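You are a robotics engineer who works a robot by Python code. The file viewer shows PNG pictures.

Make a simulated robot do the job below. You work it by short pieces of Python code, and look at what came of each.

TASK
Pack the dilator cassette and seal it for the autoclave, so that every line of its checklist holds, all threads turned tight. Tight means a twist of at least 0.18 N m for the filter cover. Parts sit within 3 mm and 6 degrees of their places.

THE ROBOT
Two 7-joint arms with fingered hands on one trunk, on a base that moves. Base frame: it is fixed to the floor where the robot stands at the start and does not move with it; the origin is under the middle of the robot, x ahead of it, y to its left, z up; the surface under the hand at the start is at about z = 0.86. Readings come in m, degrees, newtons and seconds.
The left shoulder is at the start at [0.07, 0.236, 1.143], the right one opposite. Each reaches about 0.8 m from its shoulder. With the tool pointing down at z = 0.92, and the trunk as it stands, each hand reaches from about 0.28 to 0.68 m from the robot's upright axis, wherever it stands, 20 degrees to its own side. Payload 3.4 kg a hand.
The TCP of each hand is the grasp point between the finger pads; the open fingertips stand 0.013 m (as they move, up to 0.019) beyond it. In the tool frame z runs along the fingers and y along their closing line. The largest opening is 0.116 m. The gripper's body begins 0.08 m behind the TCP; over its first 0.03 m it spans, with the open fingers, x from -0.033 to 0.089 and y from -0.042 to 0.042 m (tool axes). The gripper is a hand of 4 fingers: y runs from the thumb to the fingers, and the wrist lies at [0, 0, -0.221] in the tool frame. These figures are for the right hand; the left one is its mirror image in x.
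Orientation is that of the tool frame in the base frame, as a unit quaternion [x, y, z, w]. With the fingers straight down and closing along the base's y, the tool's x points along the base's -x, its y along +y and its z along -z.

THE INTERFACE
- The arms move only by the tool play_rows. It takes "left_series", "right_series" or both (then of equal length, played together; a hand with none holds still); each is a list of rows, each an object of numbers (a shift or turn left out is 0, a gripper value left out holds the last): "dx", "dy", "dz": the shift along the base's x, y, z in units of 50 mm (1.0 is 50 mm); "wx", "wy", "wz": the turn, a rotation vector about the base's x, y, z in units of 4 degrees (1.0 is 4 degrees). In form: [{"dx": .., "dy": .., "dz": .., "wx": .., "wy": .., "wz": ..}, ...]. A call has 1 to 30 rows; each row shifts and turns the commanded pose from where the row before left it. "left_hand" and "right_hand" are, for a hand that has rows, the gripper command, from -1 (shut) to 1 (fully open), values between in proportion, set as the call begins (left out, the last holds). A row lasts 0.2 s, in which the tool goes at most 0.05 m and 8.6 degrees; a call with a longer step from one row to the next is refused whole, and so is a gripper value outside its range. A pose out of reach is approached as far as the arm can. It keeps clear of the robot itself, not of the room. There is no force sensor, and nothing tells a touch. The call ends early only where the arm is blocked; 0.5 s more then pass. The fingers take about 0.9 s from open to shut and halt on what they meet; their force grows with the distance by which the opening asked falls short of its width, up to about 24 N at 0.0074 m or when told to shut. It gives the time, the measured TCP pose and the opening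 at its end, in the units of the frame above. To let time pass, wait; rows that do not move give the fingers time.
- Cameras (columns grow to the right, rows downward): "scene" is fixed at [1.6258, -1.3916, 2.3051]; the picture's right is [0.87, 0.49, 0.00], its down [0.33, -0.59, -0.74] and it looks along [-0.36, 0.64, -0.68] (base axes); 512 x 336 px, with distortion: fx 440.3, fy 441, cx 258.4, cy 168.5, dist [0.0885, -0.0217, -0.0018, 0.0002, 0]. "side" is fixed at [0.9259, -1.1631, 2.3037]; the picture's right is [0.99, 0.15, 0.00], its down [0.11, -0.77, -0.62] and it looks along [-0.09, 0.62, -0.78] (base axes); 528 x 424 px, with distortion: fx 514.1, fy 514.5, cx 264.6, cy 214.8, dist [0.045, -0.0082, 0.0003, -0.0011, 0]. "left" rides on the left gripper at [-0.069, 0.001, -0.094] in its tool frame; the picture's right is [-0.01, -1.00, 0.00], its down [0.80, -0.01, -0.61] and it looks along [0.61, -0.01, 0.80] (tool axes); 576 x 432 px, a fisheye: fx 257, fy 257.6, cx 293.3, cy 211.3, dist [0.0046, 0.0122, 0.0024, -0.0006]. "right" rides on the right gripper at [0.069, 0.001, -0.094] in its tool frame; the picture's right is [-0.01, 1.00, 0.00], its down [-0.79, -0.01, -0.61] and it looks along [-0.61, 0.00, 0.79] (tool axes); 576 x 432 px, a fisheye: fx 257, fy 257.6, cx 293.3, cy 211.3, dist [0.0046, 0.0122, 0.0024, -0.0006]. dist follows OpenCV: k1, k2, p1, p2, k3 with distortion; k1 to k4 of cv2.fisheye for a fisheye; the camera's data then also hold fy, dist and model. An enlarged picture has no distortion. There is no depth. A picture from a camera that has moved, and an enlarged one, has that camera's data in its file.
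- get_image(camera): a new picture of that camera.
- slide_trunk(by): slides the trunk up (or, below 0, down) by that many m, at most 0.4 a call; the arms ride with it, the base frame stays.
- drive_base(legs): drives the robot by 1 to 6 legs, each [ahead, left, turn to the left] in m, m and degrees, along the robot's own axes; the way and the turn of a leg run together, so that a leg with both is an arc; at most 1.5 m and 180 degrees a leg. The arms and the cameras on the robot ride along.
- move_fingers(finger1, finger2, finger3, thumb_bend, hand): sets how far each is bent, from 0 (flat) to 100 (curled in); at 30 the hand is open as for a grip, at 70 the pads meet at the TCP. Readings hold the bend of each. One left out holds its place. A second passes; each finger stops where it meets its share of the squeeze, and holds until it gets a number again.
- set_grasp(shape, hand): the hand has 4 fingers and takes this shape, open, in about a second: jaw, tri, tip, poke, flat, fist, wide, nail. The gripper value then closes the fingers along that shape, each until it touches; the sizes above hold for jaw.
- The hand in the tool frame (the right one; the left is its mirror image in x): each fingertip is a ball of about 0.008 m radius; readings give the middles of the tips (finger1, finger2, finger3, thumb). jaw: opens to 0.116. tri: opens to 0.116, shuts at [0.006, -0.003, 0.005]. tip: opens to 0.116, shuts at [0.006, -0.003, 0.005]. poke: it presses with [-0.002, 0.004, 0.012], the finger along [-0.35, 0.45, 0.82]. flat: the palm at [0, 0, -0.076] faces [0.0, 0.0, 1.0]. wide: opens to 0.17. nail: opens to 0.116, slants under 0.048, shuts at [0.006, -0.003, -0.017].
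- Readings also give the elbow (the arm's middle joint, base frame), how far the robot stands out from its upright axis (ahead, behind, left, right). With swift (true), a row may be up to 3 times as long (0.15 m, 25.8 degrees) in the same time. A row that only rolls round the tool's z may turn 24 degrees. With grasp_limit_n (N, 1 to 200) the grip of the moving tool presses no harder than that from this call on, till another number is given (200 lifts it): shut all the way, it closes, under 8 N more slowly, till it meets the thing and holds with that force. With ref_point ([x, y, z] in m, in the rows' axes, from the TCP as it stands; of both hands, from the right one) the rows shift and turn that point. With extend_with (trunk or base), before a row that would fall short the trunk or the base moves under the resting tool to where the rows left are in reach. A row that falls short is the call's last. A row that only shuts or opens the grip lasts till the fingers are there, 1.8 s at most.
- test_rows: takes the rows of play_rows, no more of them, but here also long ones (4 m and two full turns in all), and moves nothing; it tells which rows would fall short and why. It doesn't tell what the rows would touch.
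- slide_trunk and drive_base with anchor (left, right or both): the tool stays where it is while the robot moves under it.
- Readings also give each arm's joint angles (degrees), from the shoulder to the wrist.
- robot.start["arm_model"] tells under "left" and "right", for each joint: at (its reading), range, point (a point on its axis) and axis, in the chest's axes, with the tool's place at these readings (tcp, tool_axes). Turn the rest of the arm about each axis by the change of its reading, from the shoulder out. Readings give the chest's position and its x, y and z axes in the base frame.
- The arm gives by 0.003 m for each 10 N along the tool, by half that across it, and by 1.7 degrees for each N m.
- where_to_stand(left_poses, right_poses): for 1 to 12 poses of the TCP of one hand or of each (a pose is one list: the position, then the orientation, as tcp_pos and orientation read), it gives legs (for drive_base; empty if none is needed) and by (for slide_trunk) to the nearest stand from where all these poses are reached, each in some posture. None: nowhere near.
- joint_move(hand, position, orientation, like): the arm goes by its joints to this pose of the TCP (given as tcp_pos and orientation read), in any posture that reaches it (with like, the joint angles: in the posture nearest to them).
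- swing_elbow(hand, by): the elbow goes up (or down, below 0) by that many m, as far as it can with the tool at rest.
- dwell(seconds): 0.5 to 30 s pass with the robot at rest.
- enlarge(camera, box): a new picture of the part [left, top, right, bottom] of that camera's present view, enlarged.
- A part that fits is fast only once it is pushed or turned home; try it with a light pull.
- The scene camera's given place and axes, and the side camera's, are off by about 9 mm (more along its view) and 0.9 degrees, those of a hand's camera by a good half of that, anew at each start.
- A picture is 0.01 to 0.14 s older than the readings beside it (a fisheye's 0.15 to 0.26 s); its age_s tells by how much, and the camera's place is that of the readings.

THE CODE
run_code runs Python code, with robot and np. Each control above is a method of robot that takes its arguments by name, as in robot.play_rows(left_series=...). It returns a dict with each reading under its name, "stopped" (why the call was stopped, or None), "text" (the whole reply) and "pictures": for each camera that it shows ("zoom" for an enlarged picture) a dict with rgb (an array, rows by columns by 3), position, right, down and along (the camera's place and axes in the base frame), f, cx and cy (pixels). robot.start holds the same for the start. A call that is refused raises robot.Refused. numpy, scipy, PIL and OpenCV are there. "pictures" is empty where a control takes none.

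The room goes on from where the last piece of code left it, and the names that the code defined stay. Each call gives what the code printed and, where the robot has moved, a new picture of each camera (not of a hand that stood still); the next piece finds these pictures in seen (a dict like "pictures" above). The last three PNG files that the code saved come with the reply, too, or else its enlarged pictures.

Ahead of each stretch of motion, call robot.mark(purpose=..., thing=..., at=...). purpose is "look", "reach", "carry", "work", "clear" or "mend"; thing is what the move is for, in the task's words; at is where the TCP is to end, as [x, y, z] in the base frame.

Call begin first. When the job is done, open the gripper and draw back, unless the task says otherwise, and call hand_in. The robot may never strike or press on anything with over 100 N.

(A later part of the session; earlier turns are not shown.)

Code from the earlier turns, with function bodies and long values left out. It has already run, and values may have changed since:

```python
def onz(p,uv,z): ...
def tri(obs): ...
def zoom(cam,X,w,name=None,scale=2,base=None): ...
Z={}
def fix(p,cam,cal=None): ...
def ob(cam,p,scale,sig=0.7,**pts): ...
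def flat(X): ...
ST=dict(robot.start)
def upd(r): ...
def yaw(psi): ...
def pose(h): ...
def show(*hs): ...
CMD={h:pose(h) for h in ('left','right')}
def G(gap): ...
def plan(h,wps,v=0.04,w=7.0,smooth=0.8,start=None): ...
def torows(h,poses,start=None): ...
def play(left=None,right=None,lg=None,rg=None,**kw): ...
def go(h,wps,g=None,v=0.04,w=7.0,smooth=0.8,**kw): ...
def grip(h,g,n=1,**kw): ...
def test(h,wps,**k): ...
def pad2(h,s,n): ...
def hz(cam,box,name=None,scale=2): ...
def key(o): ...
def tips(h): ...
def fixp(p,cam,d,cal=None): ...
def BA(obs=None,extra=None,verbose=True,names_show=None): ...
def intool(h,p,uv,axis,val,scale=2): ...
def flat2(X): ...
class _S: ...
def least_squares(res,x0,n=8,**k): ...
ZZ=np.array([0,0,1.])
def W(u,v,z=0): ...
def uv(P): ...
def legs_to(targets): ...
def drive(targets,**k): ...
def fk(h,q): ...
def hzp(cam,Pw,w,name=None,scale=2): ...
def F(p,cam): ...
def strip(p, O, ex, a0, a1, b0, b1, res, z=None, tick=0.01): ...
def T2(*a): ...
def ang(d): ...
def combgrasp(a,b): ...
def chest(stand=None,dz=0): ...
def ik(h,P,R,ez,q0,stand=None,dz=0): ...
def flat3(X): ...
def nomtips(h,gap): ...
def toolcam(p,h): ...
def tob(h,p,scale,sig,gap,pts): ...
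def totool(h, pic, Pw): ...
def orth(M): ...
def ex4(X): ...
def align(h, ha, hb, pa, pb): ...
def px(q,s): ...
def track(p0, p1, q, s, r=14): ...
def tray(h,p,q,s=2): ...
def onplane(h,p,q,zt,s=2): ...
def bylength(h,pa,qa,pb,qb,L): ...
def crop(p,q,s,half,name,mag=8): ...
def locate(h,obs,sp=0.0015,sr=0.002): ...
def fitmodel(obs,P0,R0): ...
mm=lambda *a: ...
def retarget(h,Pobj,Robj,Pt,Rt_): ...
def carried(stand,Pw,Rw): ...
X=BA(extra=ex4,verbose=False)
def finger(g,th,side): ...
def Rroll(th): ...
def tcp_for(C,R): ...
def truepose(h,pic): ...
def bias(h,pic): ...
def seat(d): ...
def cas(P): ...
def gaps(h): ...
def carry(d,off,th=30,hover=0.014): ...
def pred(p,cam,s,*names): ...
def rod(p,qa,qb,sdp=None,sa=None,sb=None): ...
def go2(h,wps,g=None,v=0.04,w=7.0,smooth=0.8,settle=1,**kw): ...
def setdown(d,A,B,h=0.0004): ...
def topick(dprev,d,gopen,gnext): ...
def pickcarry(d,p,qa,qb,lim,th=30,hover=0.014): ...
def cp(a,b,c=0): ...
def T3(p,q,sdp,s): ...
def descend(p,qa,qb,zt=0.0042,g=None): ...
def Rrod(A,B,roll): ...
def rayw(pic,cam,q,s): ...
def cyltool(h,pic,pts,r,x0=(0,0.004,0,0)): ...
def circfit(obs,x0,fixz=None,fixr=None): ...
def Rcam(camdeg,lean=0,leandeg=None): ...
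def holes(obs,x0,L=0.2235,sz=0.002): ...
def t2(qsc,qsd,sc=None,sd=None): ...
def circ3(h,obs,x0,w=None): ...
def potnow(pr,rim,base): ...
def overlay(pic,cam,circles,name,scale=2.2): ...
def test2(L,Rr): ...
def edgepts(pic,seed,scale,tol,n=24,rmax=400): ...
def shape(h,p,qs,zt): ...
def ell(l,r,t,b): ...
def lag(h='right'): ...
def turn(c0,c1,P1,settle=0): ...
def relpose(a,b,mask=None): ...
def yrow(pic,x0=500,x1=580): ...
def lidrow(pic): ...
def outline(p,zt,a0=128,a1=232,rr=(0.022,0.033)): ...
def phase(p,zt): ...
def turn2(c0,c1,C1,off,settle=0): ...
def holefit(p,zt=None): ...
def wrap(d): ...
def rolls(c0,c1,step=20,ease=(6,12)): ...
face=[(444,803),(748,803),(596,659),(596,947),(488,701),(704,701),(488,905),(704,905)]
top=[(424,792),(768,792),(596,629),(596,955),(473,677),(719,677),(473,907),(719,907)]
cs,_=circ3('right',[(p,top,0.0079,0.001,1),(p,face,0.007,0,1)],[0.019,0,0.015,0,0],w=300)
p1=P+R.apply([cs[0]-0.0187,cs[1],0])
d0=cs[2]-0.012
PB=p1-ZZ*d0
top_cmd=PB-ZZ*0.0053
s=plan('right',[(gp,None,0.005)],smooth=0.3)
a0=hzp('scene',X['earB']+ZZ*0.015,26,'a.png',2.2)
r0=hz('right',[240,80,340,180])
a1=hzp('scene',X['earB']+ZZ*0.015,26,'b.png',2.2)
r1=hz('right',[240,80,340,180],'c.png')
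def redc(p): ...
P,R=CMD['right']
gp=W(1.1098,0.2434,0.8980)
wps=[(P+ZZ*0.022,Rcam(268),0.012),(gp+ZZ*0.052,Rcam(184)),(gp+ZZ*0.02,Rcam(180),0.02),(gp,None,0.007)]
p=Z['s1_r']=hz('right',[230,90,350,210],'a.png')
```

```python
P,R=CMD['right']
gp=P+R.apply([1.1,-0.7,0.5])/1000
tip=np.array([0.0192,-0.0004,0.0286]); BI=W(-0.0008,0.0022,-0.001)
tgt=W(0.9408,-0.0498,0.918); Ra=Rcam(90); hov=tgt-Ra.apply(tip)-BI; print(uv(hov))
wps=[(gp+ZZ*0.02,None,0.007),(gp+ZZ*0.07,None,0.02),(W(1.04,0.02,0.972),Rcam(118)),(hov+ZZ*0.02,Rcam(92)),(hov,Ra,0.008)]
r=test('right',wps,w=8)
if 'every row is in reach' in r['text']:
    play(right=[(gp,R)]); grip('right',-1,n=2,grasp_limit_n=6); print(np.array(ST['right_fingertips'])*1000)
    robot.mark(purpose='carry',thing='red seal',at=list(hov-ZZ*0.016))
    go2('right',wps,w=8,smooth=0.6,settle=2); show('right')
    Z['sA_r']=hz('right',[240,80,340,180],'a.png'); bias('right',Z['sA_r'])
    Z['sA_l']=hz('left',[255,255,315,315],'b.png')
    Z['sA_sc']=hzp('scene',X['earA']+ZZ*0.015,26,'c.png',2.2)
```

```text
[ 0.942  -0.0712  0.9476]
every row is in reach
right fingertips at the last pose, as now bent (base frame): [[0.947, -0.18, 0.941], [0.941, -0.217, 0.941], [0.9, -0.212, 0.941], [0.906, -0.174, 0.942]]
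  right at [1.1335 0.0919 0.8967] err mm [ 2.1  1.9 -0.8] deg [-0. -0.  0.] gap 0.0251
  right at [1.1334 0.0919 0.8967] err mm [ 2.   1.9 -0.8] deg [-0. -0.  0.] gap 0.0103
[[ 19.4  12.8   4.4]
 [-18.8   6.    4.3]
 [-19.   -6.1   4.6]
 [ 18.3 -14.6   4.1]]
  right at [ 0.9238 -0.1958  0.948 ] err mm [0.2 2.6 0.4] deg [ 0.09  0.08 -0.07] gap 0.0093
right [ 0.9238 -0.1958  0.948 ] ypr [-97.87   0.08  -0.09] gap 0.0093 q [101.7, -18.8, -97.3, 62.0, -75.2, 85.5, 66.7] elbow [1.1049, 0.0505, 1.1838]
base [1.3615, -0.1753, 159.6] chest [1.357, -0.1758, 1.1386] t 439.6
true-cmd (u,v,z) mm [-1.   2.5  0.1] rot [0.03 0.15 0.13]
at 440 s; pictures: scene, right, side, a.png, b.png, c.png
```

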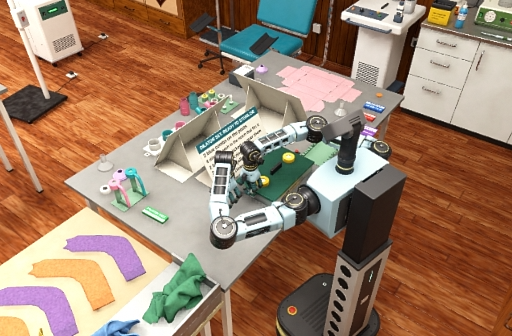

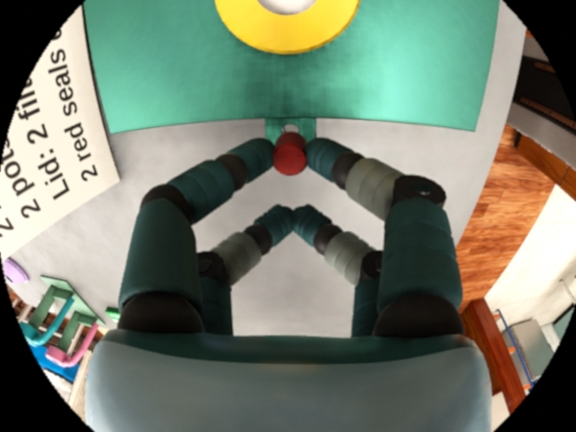

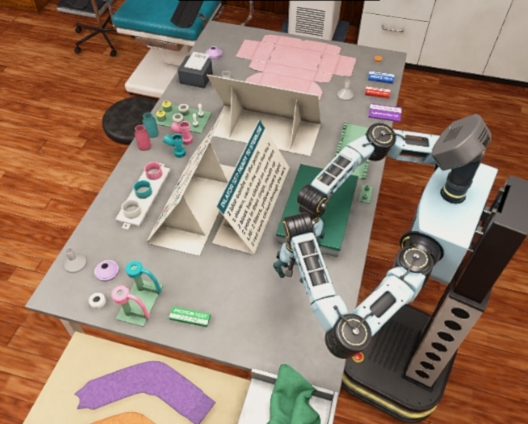

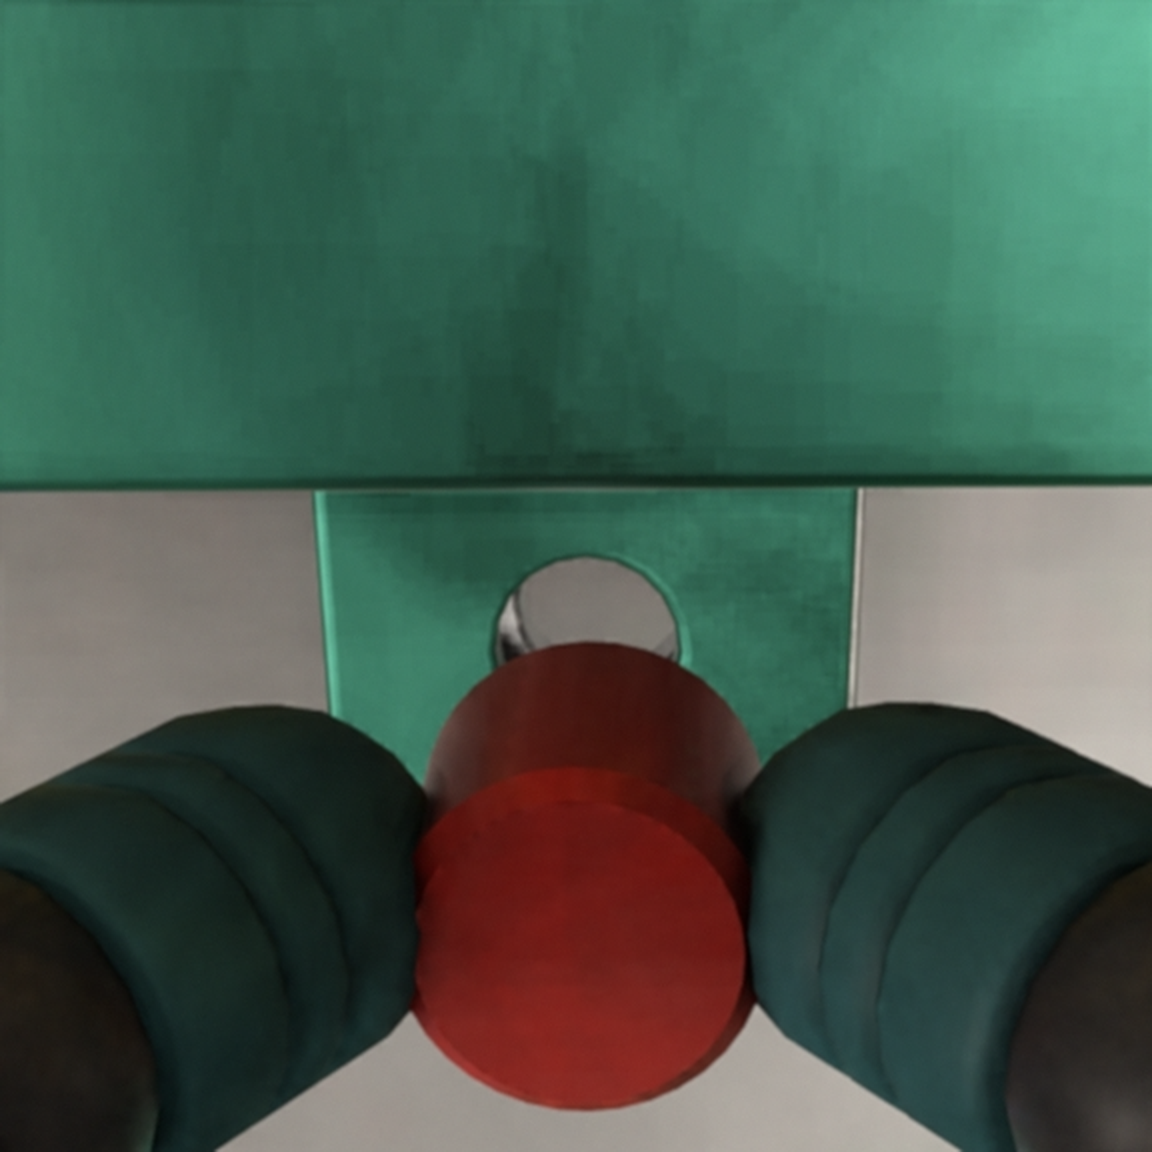

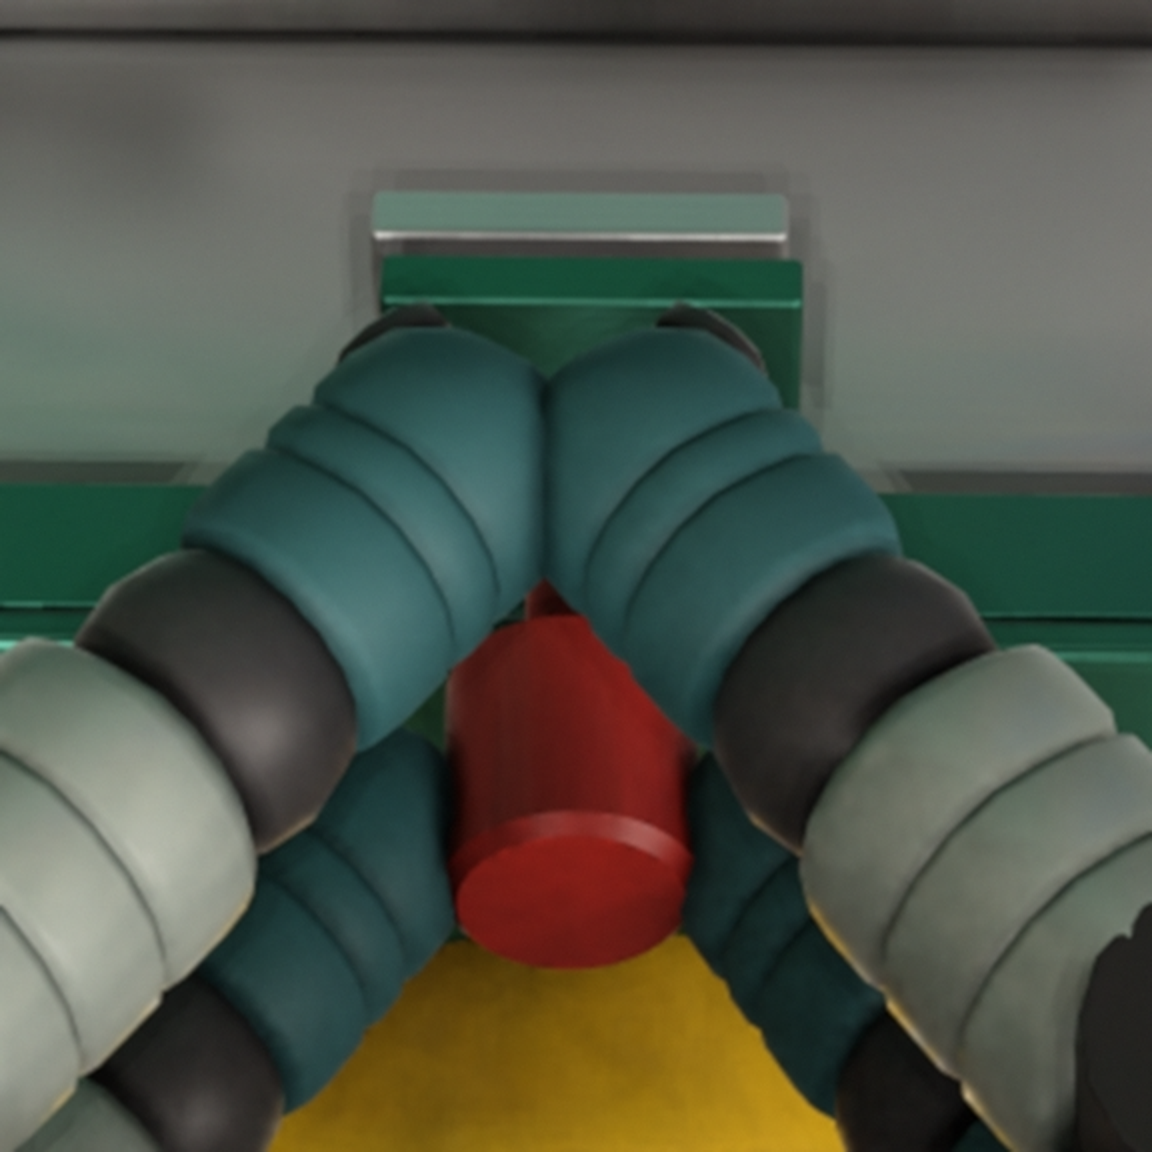

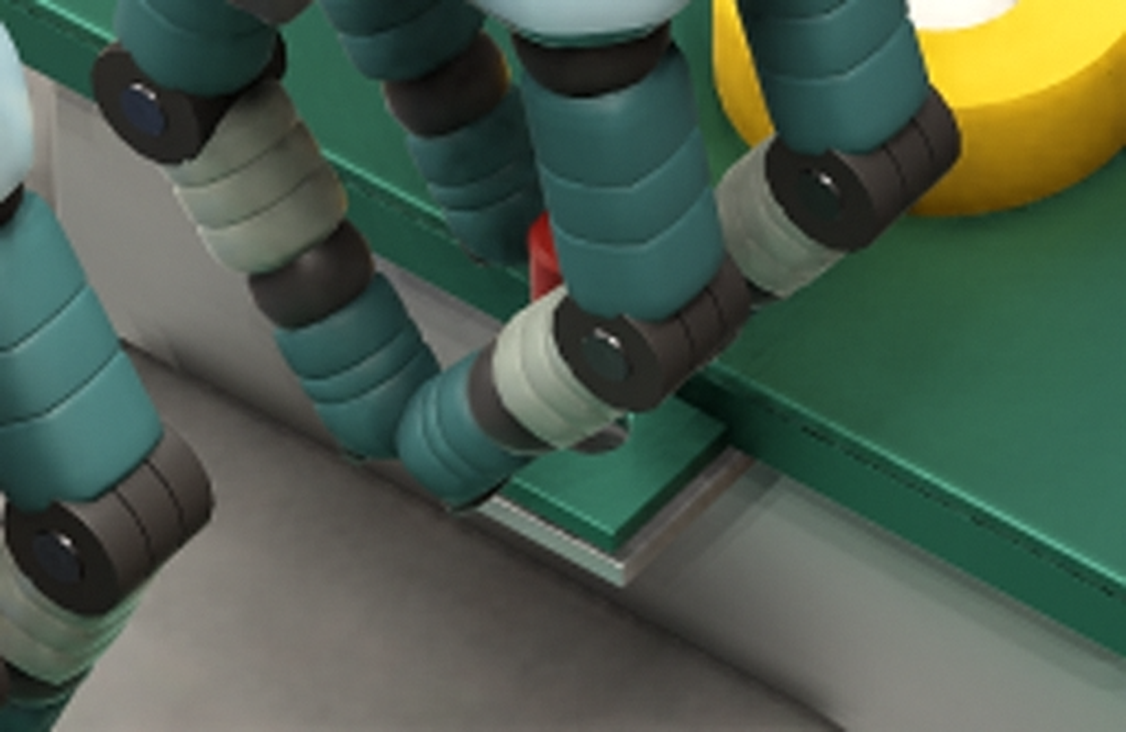

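```python
p=Z['sA_r']
face=[(416,950),(746,950),(581,800),(581,1106),(463,843),(699,843),(463,1058),(699,1058)]
top=[(415,860),(450,816),(515,778),(583,767),(655,778),(720,818),(750,870),(455,1060),(710,1060),(581,1111)]
ft=[(430,770),(460,700),(525,654),(593,642),(660,653),(725,695),(760,760)]
cs,ns=circ3('right',[(p,top,0.0079,0.001,1),(p,face,0.007,0,1),(p,ft,0.0079,0.014,1)],[0.019,0,0.0,0,0],w=1)
P,R=truepose('right',p); zt=R.inv().apply(W(0.941,-0.05,0.9125)-P)[2]
h=[(489,650),(691,645),(588,552),(517,580),(660,577),(492,625),(686,615)]
for z in (zt-0.001,zt,zt+0.001): xh=shape('right',p,h,round(z,4))
tipA=cs+ns*0.03; print('tip',(tipA*1000).round(1))
# left camera: head top against the lid ear's hole
pl_=Z['sA_l']; print('top by left',uv(onz(F(pl_,'left'),px((571,902),2),(P+R.apply(cs))[2])).round(4),'hole by left',uv(onz(F(Z['eA_l'],'left'),px((592,658),2),0.9125)).round(4),'top by right',uv(P+R.apply(cs)).round(4))
```

```text
centre in tool [18.  -0.9 -1.1] tilt [1.9 1.9] rms 0.11
z 0.0342 centre [18. -1.] dia 10.7 max 0.07
z 0.0352 centre [17.7 -1. ] dia 10.7 max 0.07
z 0.0362 centre [17.3 -1. ] dia 10.8 max 0.07
tip [19.   0.1 28.8]
top by left [ 0.9421 -0.0541  0.9488] hole by left [ 0.9401 -0.0503  0.9125] top by right [ 0.94   -0.0507  0.9488]
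at 440 s; pictures: none, as the robot has not moved
```

```python
P,R=CMD['right']
p1=P+R.apply([-0.001,-0.0006,0])
robot.mark(purpose='work',thing='red seal',at=list(p1-ZZ*0.017))
go2('right',[(p1-ZZ*0.003,None,0.003),(p1-ZZ*0.0172,None,0.005)],smooth=0.4,settle=1)
Z['sA_r2']=hz('right',[240,80,340,180],'a.png'); bias('right',Z['sA_r2'])
Z['sA_l2']=hz('left',[255,255,315,315],'b.png')
print(np.array(ST['right_fingertips'])*1000)
```

```text
right at [ 0.9238 -0.1969  0.9317] err mm [0.9 2.4 1.3] deg [ 0.25  0.06 -0.07] gap 0.0098
true-cmd (u,v,z) mm [-0.8  4.6  2.2] rot [0.17 0.14 0.06]
[[ 19.4  12.8   4.4]
 [-18.8   6.    4.3]
 [-19.   -6.1   4.6]
 [ 19.2 -13.4   4.4]]
at 441 s; pictures: scene, right, side, a.png, b.png
```

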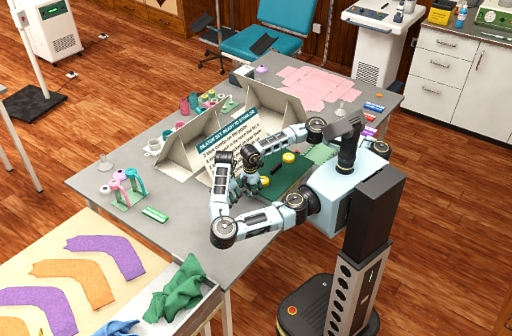

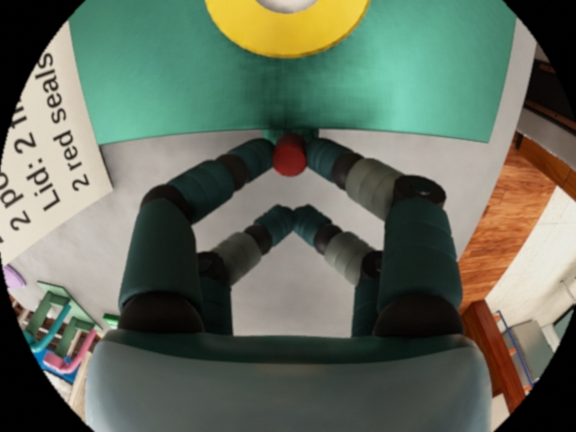

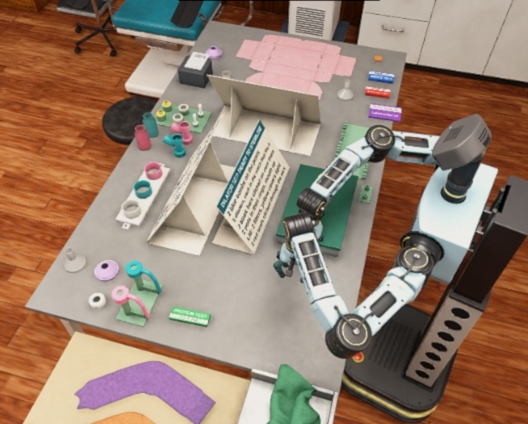

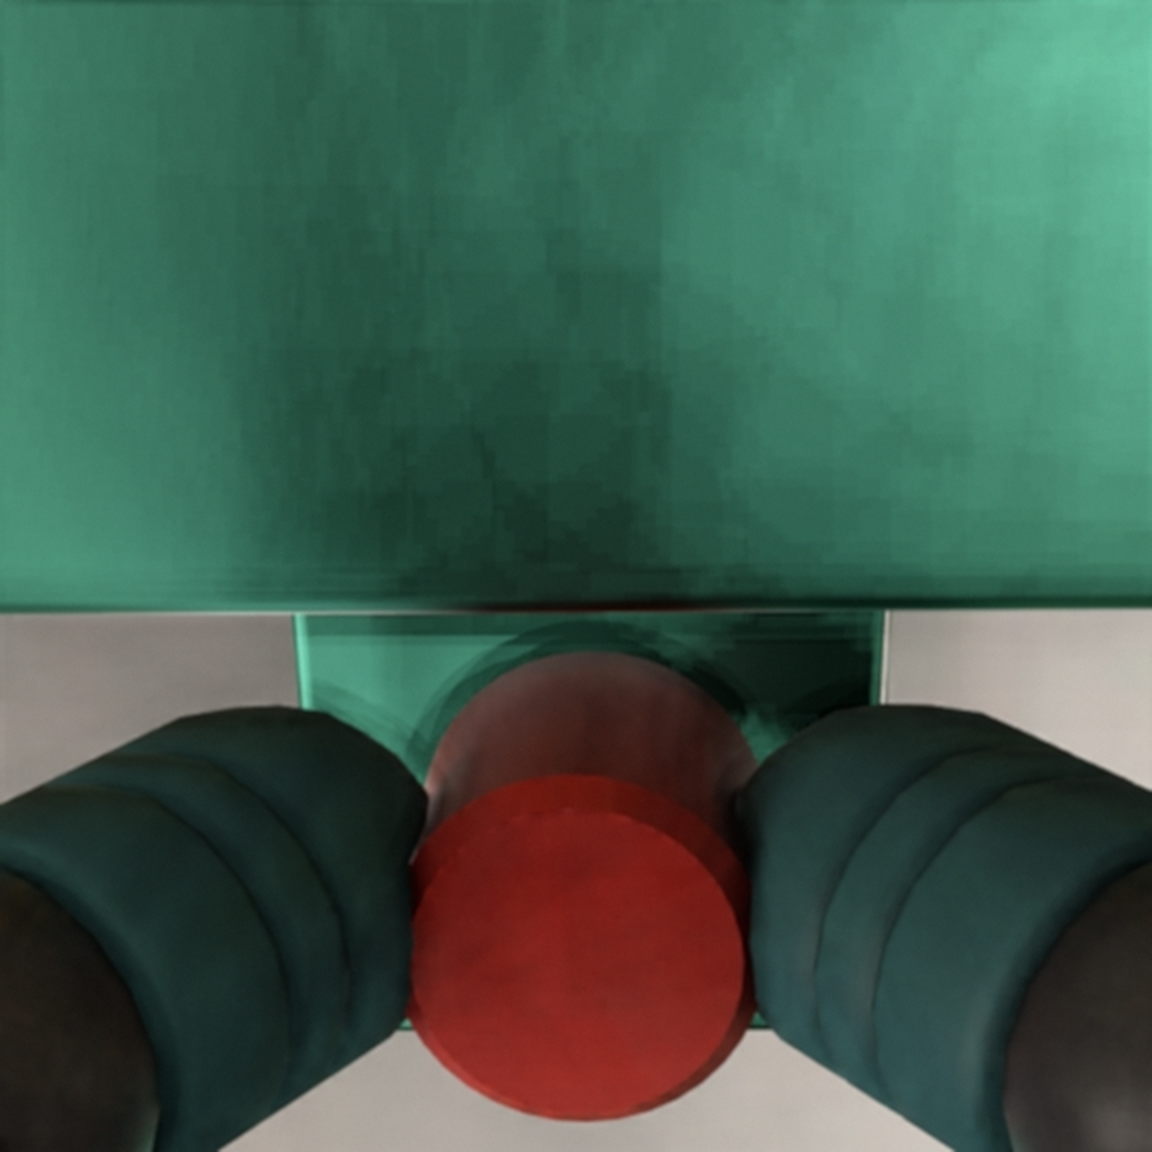

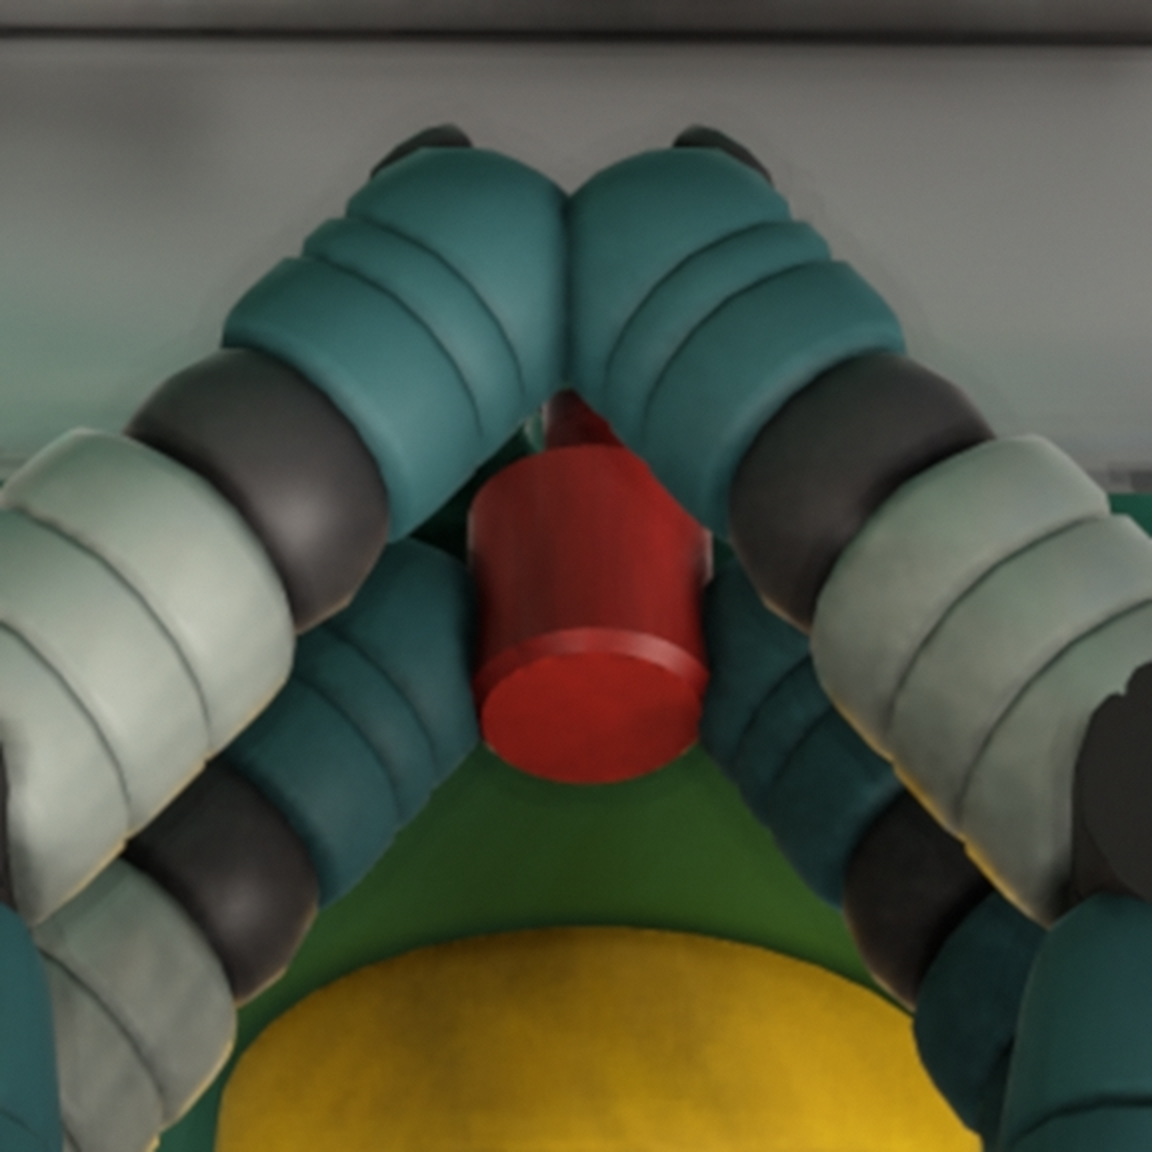

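```python
P,R=CMD['right']
play(right=[(P+ZZ*0.001,R),(P+ZZ*0.002,R)],rg=G(0.024))
go2('right',[(P+ZZ*0.018,None,0.008)],smooth=0.4,settle=1)
p=Z['sA_r3']=hz('right',[240,80,340,180],'a.png'); bias('right',p)
Z['sA_l3']=hz('left',[255,255,315,315],'b.png')
```

```text
right at [ 0.9237 -0.1968  0.9313] err mm [ 0.8  2.5 -1.1] deg [ 0.09  0.08 -0.07] gap 0.0263
  right at [ 0.9233 -0.1957  0.9473] err mm [ 0.4  3.6 -1.1] deg [ 0.09  0.08 -0.07] gap 0.0271
true-cmd (u,v,z) mm [-1.1  3.7 -0. ] rot [-0.07  0.12  0.03]
at 443 s; pictures: scene, right, side, a.png, b.png
```

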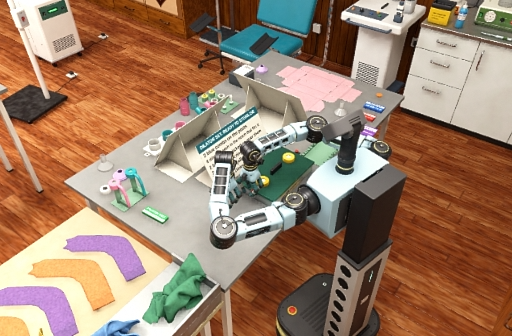

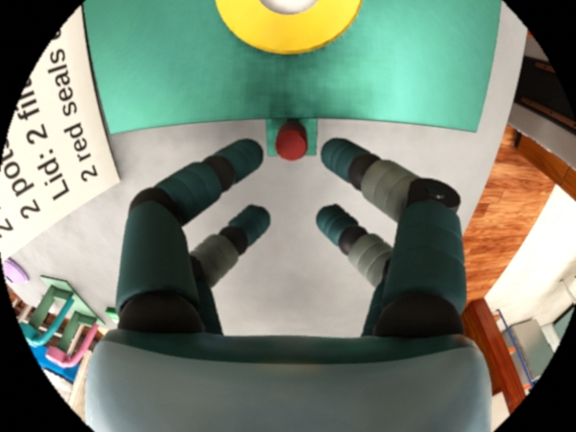

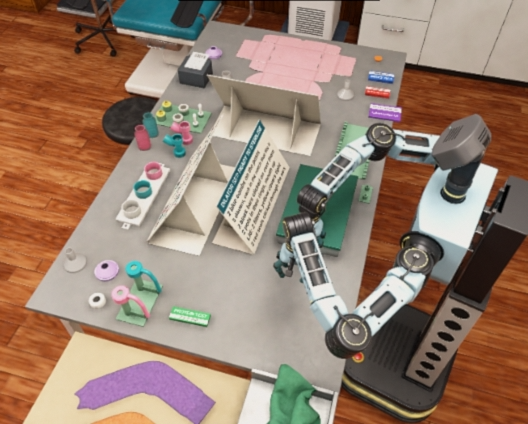

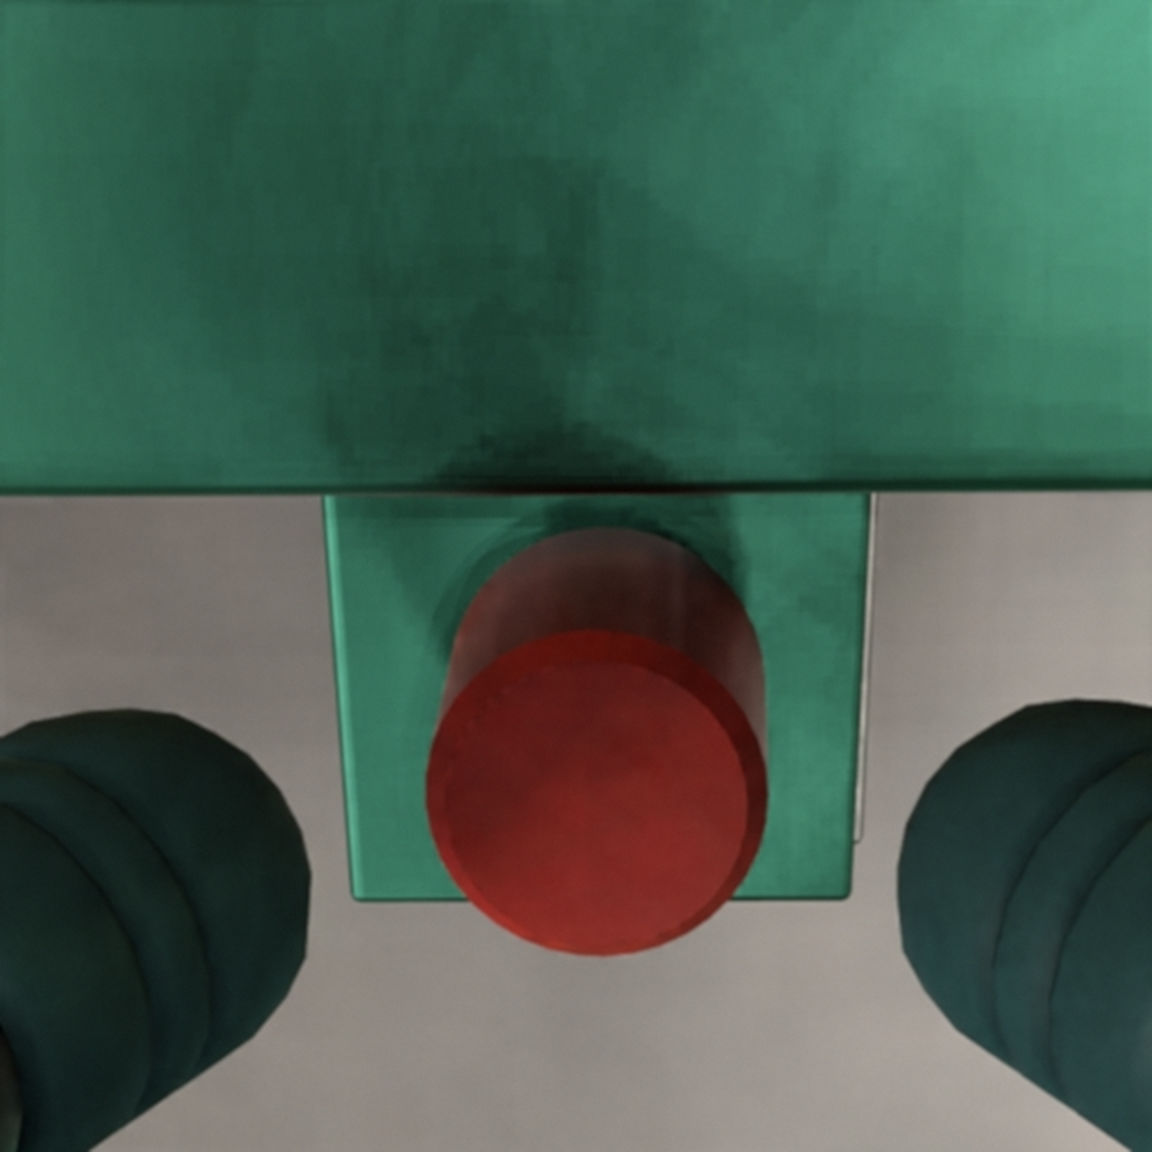

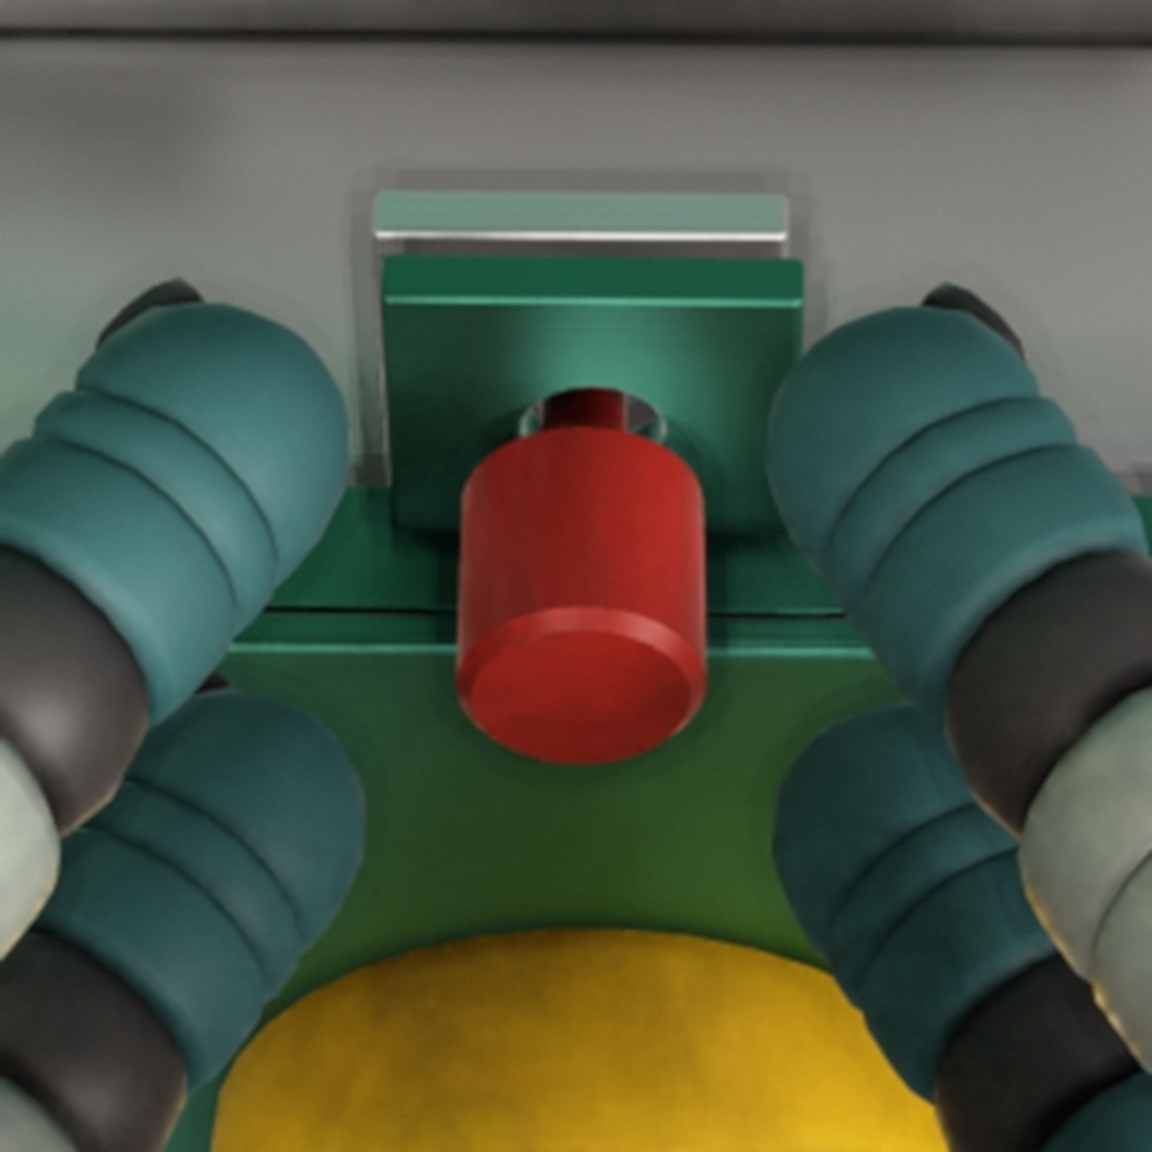

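```python
P,R=CMD['right']; p1=P+R.apply([-0.0002,-0.0005,0])
play(right=[(p1,R)],rg=-1,grasp_limit_n=16)
PA=p1-ZZ*0.0011
go2('right',[(PA-ZZ*0.013,None,0.003)],smooth=0.4,settle=1)
Z['sA_r4']=hz('right',[240,80,340,180],'a.png'); bias('right',Z['sA_r4'])
Z['sA_l4']=hz('left',[255,255,315,315],'b.png')
```

```text
right at [ 0.9228 -0.1955  0.9472] err mm [ 0.4  3.9 -1.2] deg [ 0.09  0.08 -0.07] gap 0.0
  right at [ 0.9235 -0.1969  0.9406] err mm [1.1 2.5 6.3] deg [0.42 0.21 0.1 ] gap 0.0
true-cmd (u,v,z) mm [0.1 4.3 6.1] rot [0.4  0.24 0.  ]
at 447 s; pictures: scene, right, side, a.png, b.png
```

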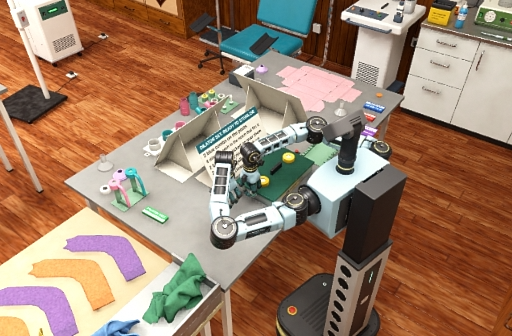

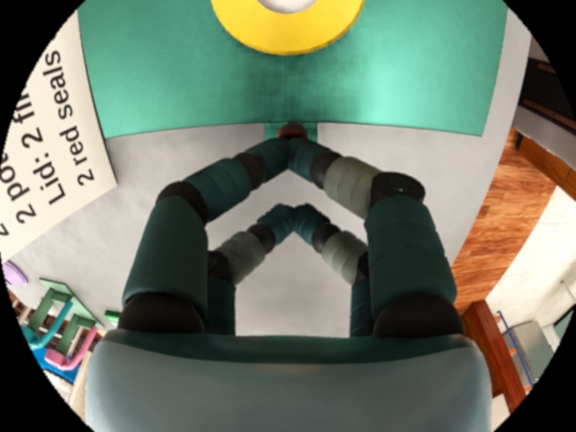

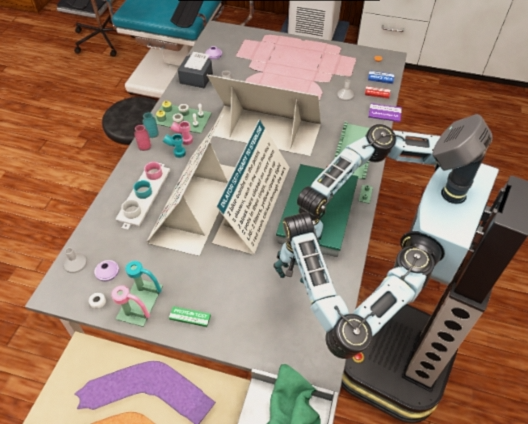

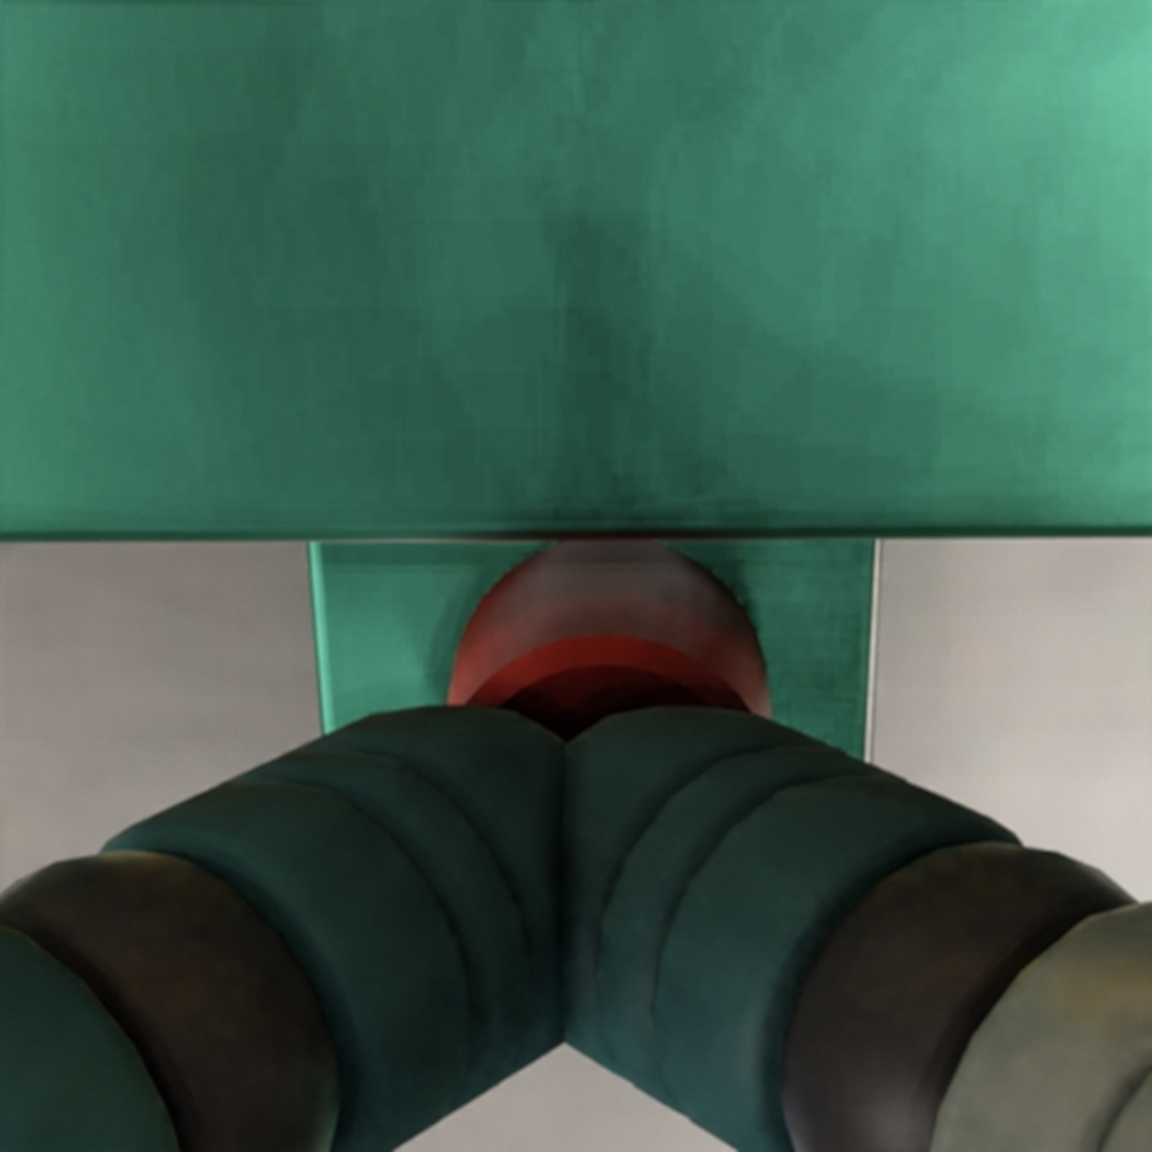

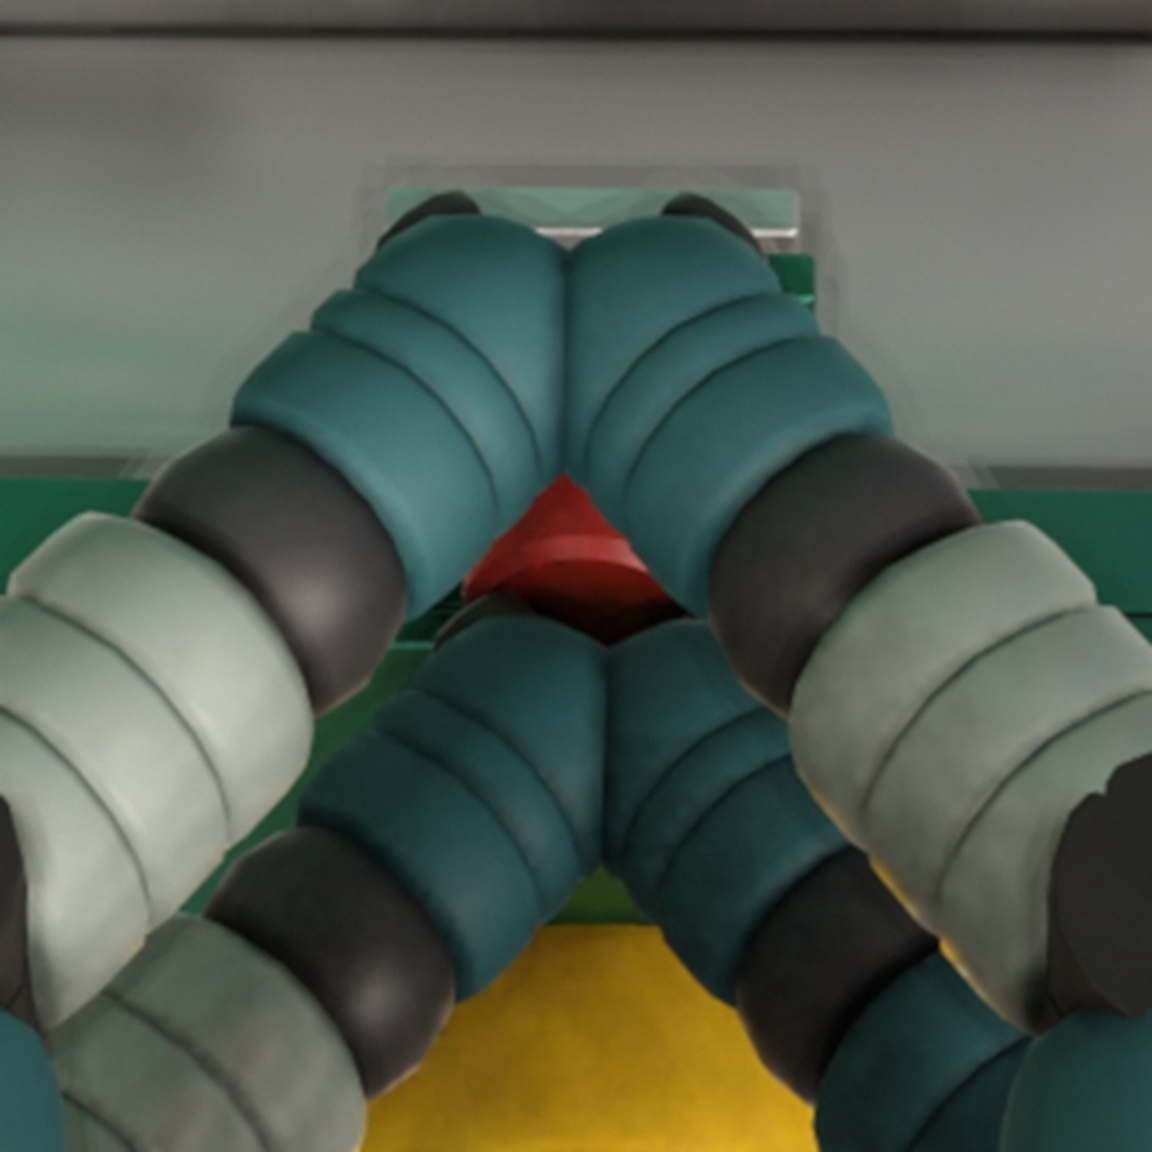

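```python
P,R=CMD['right']
top_cmd=PA-ZZ*0.0053
play(right=[(P+ZZ*0.004,R),(P+ZZ*0.008,R),(top_cmd+ZZ*0.002,R)])
gp=top_cmd-ZZ*0.0125
s=plan('right',[(gp,None,0.005)],smooth=0.3); play(right=[CMD['right']]*2+s,rg=G(0.025))
l00=hz('left',[255,255,315,315],'a.png')
grip('right',-1,n=2,grasp_limit_n=7); print(np.array(ST['right_fingertips'])*1000)
l0=hz('left',[255,255,315,315]); r0=hz('right',[240,80,340,180]); bias('right',r0)
go2('right',[(gp+ZZ*0.003,None,0.0015)],smooth=0.3,settle=1)
l1=hz('left',[255,255,315,315],'b.png'); r1=hz('right',[240,80,340,180],'c.png'); bias('right',r1)
def redb(p):
    im=p['rgb'].astype(float); m=(im[:,:,0]>1.8*im[:,:,1])&(im[:,:,0]>70); ys,xs=np.nonzero(m); return float(np.percentile(ys,99.7))
print(redb(l00),redb(l0),redb(l1))
```

```text
right at [ 0.9234 -0.1959  0.9418] err mm [ 1.   3.5 -2.2] deg [0.09 0.08 0.1 ] gap 0.0
  right at [ 0.9224 -0.1966  0.9299] err mm [0.  2.8 0.4] deg [ 0.08 -0.09  0.1 ] gap 0.0248
  right at [ 0.9226 -0.1967  0.9298] err mm [0.2 2.7 0.3] deg [0.09 0.08 0.1 ] gap 0.0088
[[ 19.5  14.4   5.2]
 [-19.4   6.    3.5]
 [-18.9  -6.6   3.7]
 [ 19.6 -15.    3. ]]
true-cmd (u,v,z) mm [-0.8  5.6  0.9] rot [0.12 0.03 0.06]
  right at [ 0.9236 -0.1956  0.9297] err mm [ 1.2  3.8 -2.8] deg [-0.09 -0.08  0.1 ] gap 0.0089
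true-cmd (u,v,z) mm [-0.4  5.1 -2.9] rot [-0.01  0.07  0.04]
346.0 346.0 346.0
at 452 s; pictures: scene, right, side, a.png, b.png, c.png
```

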